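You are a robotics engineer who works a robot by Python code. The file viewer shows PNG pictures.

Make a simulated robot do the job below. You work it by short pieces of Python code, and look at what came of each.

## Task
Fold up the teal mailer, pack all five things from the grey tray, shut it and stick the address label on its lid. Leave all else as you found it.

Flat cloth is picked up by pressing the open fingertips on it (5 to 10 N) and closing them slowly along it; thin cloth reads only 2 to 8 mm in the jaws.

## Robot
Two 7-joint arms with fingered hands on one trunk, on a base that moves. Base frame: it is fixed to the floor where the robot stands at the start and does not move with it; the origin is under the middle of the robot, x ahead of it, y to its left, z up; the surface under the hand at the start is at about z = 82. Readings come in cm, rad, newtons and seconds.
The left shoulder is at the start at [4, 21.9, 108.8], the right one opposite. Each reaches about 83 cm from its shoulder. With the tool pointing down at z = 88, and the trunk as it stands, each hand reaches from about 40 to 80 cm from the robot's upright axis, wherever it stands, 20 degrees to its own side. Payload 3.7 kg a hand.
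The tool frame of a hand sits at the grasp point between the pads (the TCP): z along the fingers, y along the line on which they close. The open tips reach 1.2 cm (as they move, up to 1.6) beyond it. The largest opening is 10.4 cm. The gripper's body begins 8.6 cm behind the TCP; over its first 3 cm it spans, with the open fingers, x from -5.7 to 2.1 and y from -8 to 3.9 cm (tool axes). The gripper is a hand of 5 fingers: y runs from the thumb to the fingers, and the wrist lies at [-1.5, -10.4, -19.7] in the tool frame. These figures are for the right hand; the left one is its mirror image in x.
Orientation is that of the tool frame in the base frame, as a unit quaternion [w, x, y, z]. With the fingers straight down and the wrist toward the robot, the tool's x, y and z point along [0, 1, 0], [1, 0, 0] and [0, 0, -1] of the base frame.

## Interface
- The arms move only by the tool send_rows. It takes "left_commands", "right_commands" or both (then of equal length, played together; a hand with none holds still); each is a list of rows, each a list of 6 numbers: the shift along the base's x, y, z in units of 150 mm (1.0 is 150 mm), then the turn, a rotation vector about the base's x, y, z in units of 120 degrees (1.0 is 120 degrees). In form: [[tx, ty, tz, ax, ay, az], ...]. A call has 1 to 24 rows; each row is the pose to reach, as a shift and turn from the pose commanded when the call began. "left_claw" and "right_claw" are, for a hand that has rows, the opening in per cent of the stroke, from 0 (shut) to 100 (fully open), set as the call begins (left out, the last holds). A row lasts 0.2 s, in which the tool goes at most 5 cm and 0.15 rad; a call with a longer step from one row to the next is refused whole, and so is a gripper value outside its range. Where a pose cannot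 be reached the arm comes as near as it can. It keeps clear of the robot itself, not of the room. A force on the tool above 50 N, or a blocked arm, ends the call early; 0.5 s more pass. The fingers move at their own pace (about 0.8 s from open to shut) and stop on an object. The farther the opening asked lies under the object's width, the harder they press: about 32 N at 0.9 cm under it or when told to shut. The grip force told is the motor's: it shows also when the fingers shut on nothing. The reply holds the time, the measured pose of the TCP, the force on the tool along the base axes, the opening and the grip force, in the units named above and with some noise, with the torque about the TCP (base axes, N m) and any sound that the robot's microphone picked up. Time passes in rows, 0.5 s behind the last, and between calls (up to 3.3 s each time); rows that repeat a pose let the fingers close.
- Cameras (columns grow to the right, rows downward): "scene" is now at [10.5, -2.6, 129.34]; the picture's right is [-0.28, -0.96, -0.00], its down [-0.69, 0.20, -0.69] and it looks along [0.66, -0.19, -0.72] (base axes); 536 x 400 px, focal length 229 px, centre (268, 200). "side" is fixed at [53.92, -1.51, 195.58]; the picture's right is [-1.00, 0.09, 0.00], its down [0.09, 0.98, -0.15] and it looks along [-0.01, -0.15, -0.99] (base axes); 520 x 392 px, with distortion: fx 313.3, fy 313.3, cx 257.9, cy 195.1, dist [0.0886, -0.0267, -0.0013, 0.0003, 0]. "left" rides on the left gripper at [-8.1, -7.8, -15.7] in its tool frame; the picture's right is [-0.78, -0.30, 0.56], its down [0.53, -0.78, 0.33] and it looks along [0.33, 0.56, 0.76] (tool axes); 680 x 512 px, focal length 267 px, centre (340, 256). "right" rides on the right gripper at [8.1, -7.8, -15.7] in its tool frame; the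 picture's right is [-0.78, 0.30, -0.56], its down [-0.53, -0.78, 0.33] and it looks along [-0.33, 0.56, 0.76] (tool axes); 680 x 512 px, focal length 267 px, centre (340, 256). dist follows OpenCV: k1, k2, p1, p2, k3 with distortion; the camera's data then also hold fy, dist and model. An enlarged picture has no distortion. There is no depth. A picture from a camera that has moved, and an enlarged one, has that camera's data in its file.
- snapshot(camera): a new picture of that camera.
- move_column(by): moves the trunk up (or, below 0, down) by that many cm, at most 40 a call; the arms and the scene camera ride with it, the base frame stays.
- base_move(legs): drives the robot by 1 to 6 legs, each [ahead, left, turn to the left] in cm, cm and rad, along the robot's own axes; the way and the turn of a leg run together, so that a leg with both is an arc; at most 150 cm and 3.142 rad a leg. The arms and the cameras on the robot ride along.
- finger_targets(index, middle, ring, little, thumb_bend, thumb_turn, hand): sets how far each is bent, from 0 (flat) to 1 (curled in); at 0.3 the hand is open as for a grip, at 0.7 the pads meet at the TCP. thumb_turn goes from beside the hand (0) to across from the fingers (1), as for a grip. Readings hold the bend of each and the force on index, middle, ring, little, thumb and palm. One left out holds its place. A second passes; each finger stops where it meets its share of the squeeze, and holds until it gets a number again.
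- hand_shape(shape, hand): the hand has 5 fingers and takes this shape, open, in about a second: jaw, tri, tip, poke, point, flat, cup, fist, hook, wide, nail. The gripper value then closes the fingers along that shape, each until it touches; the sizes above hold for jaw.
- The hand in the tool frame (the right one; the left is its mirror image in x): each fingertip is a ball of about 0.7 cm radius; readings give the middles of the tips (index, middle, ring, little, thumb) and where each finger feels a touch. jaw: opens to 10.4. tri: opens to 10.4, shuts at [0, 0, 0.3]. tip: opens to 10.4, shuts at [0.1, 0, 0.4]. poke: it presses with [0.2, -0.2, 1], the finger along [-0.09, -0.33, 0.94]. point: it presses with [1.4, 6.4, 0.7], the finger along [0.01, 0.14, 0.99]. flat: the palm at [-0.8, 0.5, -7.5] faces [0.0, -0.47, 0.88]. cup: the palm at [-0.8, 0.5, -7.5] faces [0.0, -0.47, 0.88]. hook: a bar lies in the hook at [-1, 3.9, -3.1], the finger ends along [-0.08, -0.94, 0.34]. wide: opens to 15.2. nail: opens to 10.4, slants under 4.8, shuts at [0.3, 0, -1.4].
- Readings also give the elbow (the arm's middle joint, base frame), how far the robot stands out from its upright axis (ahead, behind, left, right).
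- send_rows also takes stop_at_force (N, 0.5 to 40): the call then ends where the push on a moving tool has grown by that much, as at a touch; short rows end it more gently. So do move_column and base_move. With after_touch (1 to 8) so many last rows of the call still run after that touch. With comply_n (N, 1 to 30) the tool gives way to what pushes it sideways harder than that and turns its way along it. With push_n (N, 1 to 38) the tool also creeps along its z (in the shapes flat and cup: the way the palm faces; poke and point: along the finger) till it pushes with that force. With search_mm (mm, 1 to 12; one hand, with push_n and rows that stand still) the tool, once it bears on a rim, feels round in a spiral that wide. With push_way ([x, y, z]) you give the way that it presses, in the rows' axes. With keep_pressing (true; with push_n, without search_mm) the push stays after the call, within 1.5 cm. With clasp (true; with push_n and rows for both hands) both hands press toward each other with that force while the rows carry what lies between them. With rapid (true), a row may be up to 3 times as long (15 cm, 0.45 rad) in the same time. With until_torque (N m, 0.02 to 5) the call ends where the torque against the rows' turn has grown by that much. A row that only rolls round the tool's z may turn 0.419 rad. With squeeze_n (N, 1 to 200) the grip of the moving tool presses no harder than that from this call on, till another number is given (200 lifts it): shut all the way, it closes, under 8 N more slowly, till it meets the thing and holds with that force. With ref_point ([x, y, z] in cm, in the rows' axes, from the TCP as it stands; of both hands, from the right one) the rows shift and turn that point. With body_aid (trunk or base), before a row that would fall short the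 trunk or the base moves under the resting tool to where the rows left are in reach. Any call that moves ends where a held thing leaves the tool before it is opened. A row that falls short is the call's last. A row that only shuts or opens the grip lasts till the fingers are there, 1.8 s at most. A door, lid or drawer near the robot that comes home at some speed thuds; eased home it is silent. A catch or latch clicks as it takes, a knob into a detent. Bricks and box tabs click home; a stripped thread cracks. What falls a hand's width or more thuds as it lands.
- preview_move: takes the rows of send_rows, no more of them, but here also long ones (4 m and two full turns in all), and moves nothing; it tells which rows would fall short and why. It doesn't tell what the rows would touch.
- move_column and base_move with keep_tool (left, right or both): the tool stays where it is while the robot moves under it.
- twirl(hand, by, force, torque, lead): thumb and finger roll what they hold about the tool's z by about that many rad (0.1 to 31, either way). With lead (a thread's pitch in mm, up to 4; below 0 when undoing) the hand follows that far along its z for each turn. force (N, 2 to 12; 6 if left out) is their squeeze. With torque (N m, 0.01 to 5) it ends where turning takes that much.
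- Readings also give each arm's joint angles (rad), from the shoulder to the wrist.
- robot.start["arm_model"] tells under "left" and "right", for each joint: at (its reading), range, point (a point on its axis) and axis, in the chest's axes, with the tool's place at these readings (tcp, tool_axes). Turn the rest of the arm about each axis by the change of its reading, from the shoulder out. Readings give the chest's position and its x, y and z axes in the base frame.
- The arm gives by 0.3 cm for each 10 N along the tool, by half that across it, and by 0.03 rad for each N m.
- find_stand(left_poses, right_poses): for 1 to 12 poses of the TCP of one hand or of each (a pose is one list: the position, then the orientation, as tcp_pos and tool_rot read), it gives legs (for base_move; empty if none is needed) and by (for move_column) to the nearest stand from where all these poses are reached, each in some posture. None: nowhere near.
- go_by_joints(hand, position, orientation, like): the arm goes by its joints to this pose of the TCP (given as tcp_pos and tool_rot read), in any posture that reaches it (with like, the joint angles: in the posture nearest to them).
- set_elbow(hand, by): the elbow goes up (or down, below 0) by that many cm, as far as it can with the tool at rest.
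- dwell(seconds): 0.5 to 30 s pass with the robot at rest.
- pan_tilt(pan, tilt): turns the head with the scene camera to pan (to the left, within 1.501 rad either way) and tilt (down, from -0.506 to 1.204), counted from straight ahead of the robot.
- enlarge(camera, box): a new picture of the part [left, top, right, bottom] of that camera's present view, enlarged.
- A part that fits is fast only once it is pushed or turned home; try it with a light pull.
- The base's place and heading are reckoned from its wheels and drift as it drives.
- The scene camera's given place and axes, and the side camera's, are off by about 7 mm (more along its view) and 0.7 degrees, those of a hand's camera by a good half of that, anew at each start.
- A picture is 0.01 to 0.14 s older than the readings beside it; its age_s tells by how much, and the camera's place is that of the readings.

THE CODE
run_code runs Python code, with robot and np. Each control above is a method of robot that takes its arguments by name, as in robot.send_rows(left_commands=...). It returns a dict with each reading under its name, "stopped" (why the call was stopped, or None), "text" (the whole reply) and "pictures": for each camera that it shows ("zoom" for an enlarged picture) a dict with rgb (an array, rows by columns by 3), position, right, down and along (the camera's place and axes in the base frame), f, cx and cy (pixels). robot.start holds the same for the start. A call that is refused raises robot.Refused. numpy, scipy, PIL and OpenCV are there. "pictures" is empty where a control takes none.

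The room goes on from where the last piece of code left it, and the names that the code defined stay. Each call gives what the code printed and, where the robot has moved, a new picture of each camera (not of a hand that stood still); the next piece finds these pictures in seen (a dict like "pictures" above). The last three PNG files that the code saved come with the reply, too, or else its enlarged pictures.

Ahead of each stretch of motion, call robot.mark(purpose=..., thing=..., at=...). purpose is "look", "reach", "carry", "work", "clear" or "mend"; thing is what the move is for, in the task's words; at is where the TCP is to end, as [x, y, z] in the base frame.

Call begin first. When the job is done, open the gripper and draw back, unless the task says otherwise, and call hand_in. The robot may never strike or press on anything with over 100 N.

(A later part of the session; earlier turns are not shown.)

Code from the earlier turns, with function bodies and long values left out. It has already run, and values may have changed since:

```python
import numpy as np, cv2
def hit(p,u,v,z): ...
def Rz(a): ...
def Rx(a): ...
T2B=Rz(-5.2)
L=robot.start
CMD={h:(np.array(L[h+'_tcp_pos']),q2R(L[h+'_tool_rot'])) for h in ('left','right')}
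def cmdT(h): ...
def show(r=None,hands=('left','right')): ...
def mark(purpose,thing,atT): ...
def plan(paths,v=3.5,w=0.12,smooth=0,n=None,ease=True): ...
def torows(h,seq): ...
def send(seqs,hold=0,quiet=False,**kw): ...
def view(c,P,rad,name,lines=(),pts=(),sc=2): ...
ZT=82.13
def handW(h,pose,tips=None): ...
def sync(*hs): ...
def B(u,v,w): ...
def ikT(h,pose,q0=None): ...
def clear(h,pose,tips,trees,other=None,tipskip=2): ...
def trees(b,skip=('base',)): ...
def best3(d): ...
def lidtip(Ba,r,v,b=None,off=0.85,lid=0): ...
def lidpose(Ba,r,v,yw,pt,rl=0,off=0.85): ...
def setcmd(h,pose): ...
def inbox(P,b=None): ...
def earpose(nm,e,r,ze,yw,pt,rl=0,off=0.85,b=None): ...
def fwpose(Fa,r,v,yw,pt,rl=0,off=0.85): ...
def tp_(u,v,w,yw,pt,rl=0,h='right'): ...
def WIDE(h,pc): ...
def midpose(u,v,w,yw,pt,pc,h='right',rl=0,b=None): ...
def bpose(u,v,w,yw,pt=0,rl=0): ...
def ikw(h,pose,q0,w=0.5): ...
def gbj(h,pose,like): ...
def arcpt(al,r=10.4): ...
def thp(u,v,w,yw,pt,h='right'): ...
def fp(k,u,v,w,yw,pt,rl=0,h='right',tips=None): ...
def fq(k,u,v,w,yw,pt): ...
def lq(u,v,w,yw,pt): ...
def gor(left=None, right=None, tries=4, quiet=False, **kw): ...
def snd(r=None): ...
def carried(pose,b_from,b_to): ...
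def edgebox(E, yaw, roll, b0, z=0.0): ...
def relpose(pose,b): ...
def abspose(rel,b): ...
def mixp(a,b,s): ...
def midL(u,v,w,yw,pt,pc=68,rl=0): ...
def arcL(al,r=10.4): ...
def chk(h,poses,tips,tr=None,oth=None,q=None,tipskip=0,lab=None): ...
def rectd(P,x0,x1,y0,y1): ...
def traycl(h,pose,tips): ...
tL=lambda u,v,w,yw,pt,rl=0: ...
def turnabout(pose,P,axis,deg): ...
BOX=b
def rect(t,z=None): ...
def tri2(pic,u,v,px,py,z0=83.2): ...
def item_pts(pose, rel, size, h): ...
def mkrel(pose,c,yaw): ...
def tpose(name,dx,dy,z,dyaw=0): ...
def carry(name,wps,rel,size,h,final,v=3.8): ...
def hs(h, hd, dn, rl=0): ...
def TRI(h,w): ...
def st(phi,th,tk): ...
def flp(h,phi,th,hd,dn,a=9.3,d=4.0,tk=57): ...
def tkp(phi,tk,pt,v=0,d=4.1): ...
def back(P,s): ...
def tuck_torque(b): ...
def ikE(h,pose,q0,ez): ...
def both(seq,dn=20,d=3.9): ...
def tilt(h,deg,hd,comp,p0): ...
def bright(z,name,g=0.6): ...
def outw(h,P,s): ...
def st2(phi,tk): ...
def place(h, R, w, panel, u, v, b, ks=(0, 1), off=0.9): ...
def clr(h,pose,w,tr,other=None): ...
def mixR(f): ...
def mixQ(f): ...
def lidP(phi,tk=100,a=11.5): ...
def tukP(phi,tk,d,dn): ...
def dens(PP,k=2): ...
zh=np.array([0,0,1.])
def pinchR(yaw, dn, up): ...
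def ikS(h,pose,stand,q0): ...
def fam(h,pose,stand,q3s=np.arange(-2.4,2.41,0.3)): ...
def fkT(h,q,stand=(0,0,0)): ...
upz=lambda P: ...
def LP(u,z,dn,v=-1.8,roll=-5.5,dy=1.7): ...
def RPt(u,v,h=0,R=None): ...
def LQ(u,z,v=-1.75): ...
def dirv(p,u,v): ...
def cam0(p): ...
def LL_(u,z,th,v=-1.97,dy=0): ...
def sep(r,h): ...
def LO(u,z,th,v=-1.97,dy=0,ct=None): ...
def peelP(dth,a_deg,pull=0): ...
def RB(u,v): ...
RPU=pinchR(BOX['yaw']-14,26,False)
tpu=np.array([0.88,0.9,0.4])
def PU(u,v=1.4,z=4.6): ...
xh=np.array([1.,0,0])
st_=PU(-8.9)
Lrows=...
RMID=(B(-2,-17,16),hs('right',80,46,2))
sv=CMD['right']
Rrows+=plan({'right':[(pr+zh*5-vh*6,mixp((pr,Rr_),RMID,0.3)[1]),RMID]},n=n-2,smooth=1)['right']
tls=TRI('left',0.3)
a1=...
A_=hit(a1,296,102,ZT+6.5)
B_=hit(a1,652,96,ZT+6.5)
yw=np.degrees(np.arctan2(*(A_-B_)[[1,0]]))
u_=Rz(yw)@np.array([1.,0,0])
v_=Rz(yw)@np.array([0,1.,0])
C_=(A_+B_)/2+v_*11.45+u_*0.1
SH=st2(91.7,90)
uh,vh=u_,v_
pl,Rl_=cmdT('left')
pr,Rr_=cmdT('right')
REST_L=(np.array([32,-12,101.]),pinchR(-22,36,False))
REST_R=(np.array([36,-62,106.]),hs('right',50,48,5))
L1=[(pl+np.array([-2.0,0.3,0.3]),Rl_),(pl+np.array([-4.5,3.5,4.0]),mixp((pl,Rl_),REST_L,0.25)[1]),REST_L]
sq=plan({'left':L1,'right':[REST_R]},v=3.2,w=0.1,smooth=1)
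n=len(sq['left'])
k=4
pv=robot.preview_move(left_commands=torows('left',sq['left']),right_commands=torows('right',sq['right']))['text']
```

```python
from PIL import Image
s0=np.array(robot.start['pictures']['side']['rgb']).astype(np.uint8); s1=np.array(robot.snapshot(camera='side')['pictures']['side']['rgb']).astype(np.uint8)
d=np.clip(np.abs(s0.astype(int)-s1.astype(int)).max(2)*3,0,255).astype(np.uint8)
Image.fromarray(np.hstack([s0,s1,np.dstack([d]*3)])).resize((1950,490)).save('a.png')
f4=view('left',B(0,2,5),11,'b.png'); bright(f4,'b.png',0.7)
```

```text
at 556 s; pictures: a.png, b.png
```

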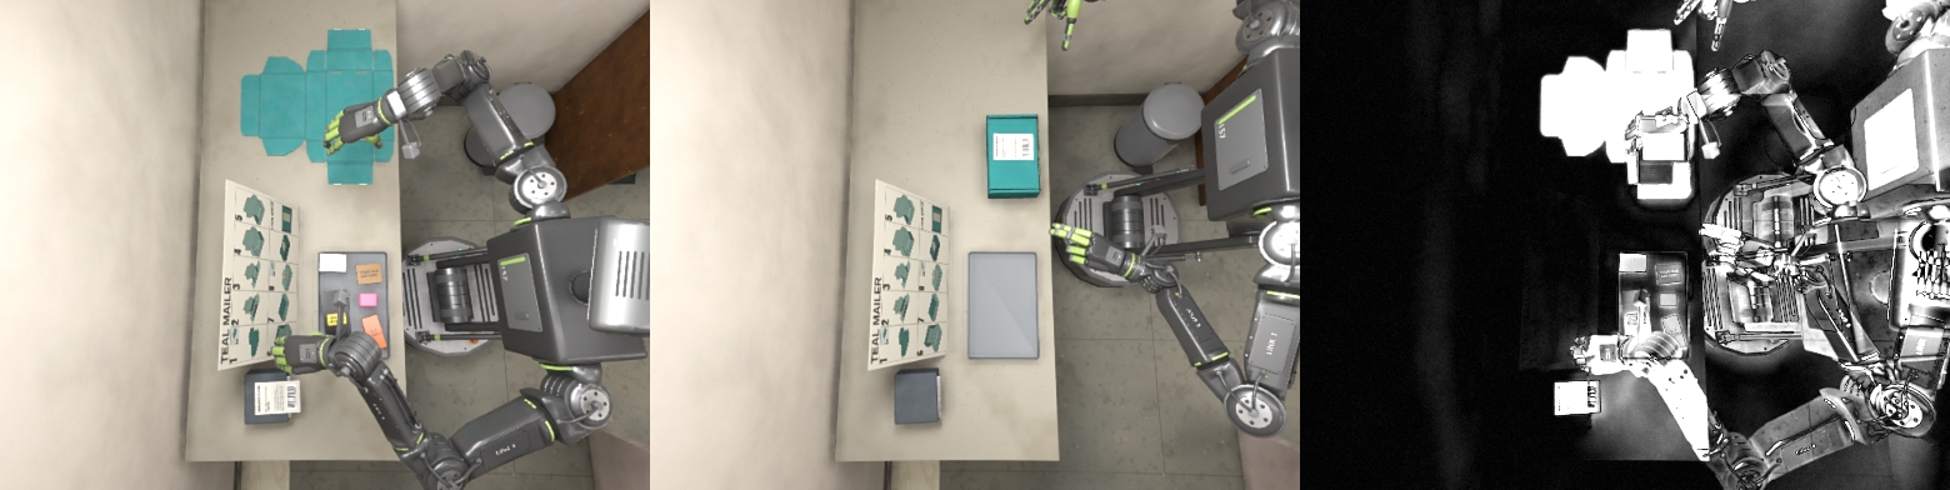

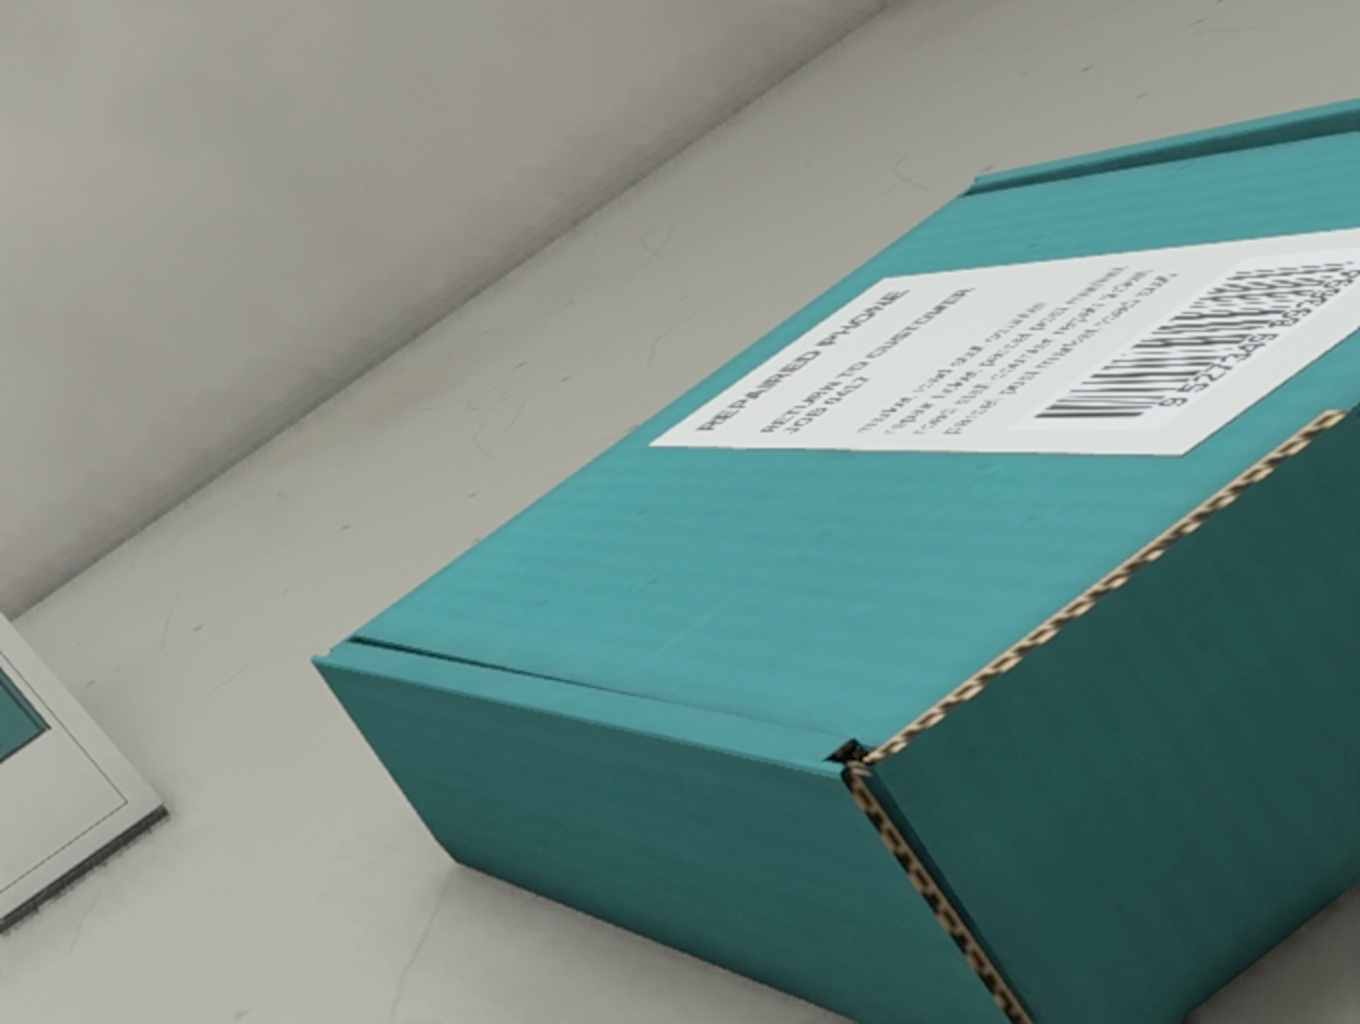

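Request:
hand_in()

```text
Handed in.
```

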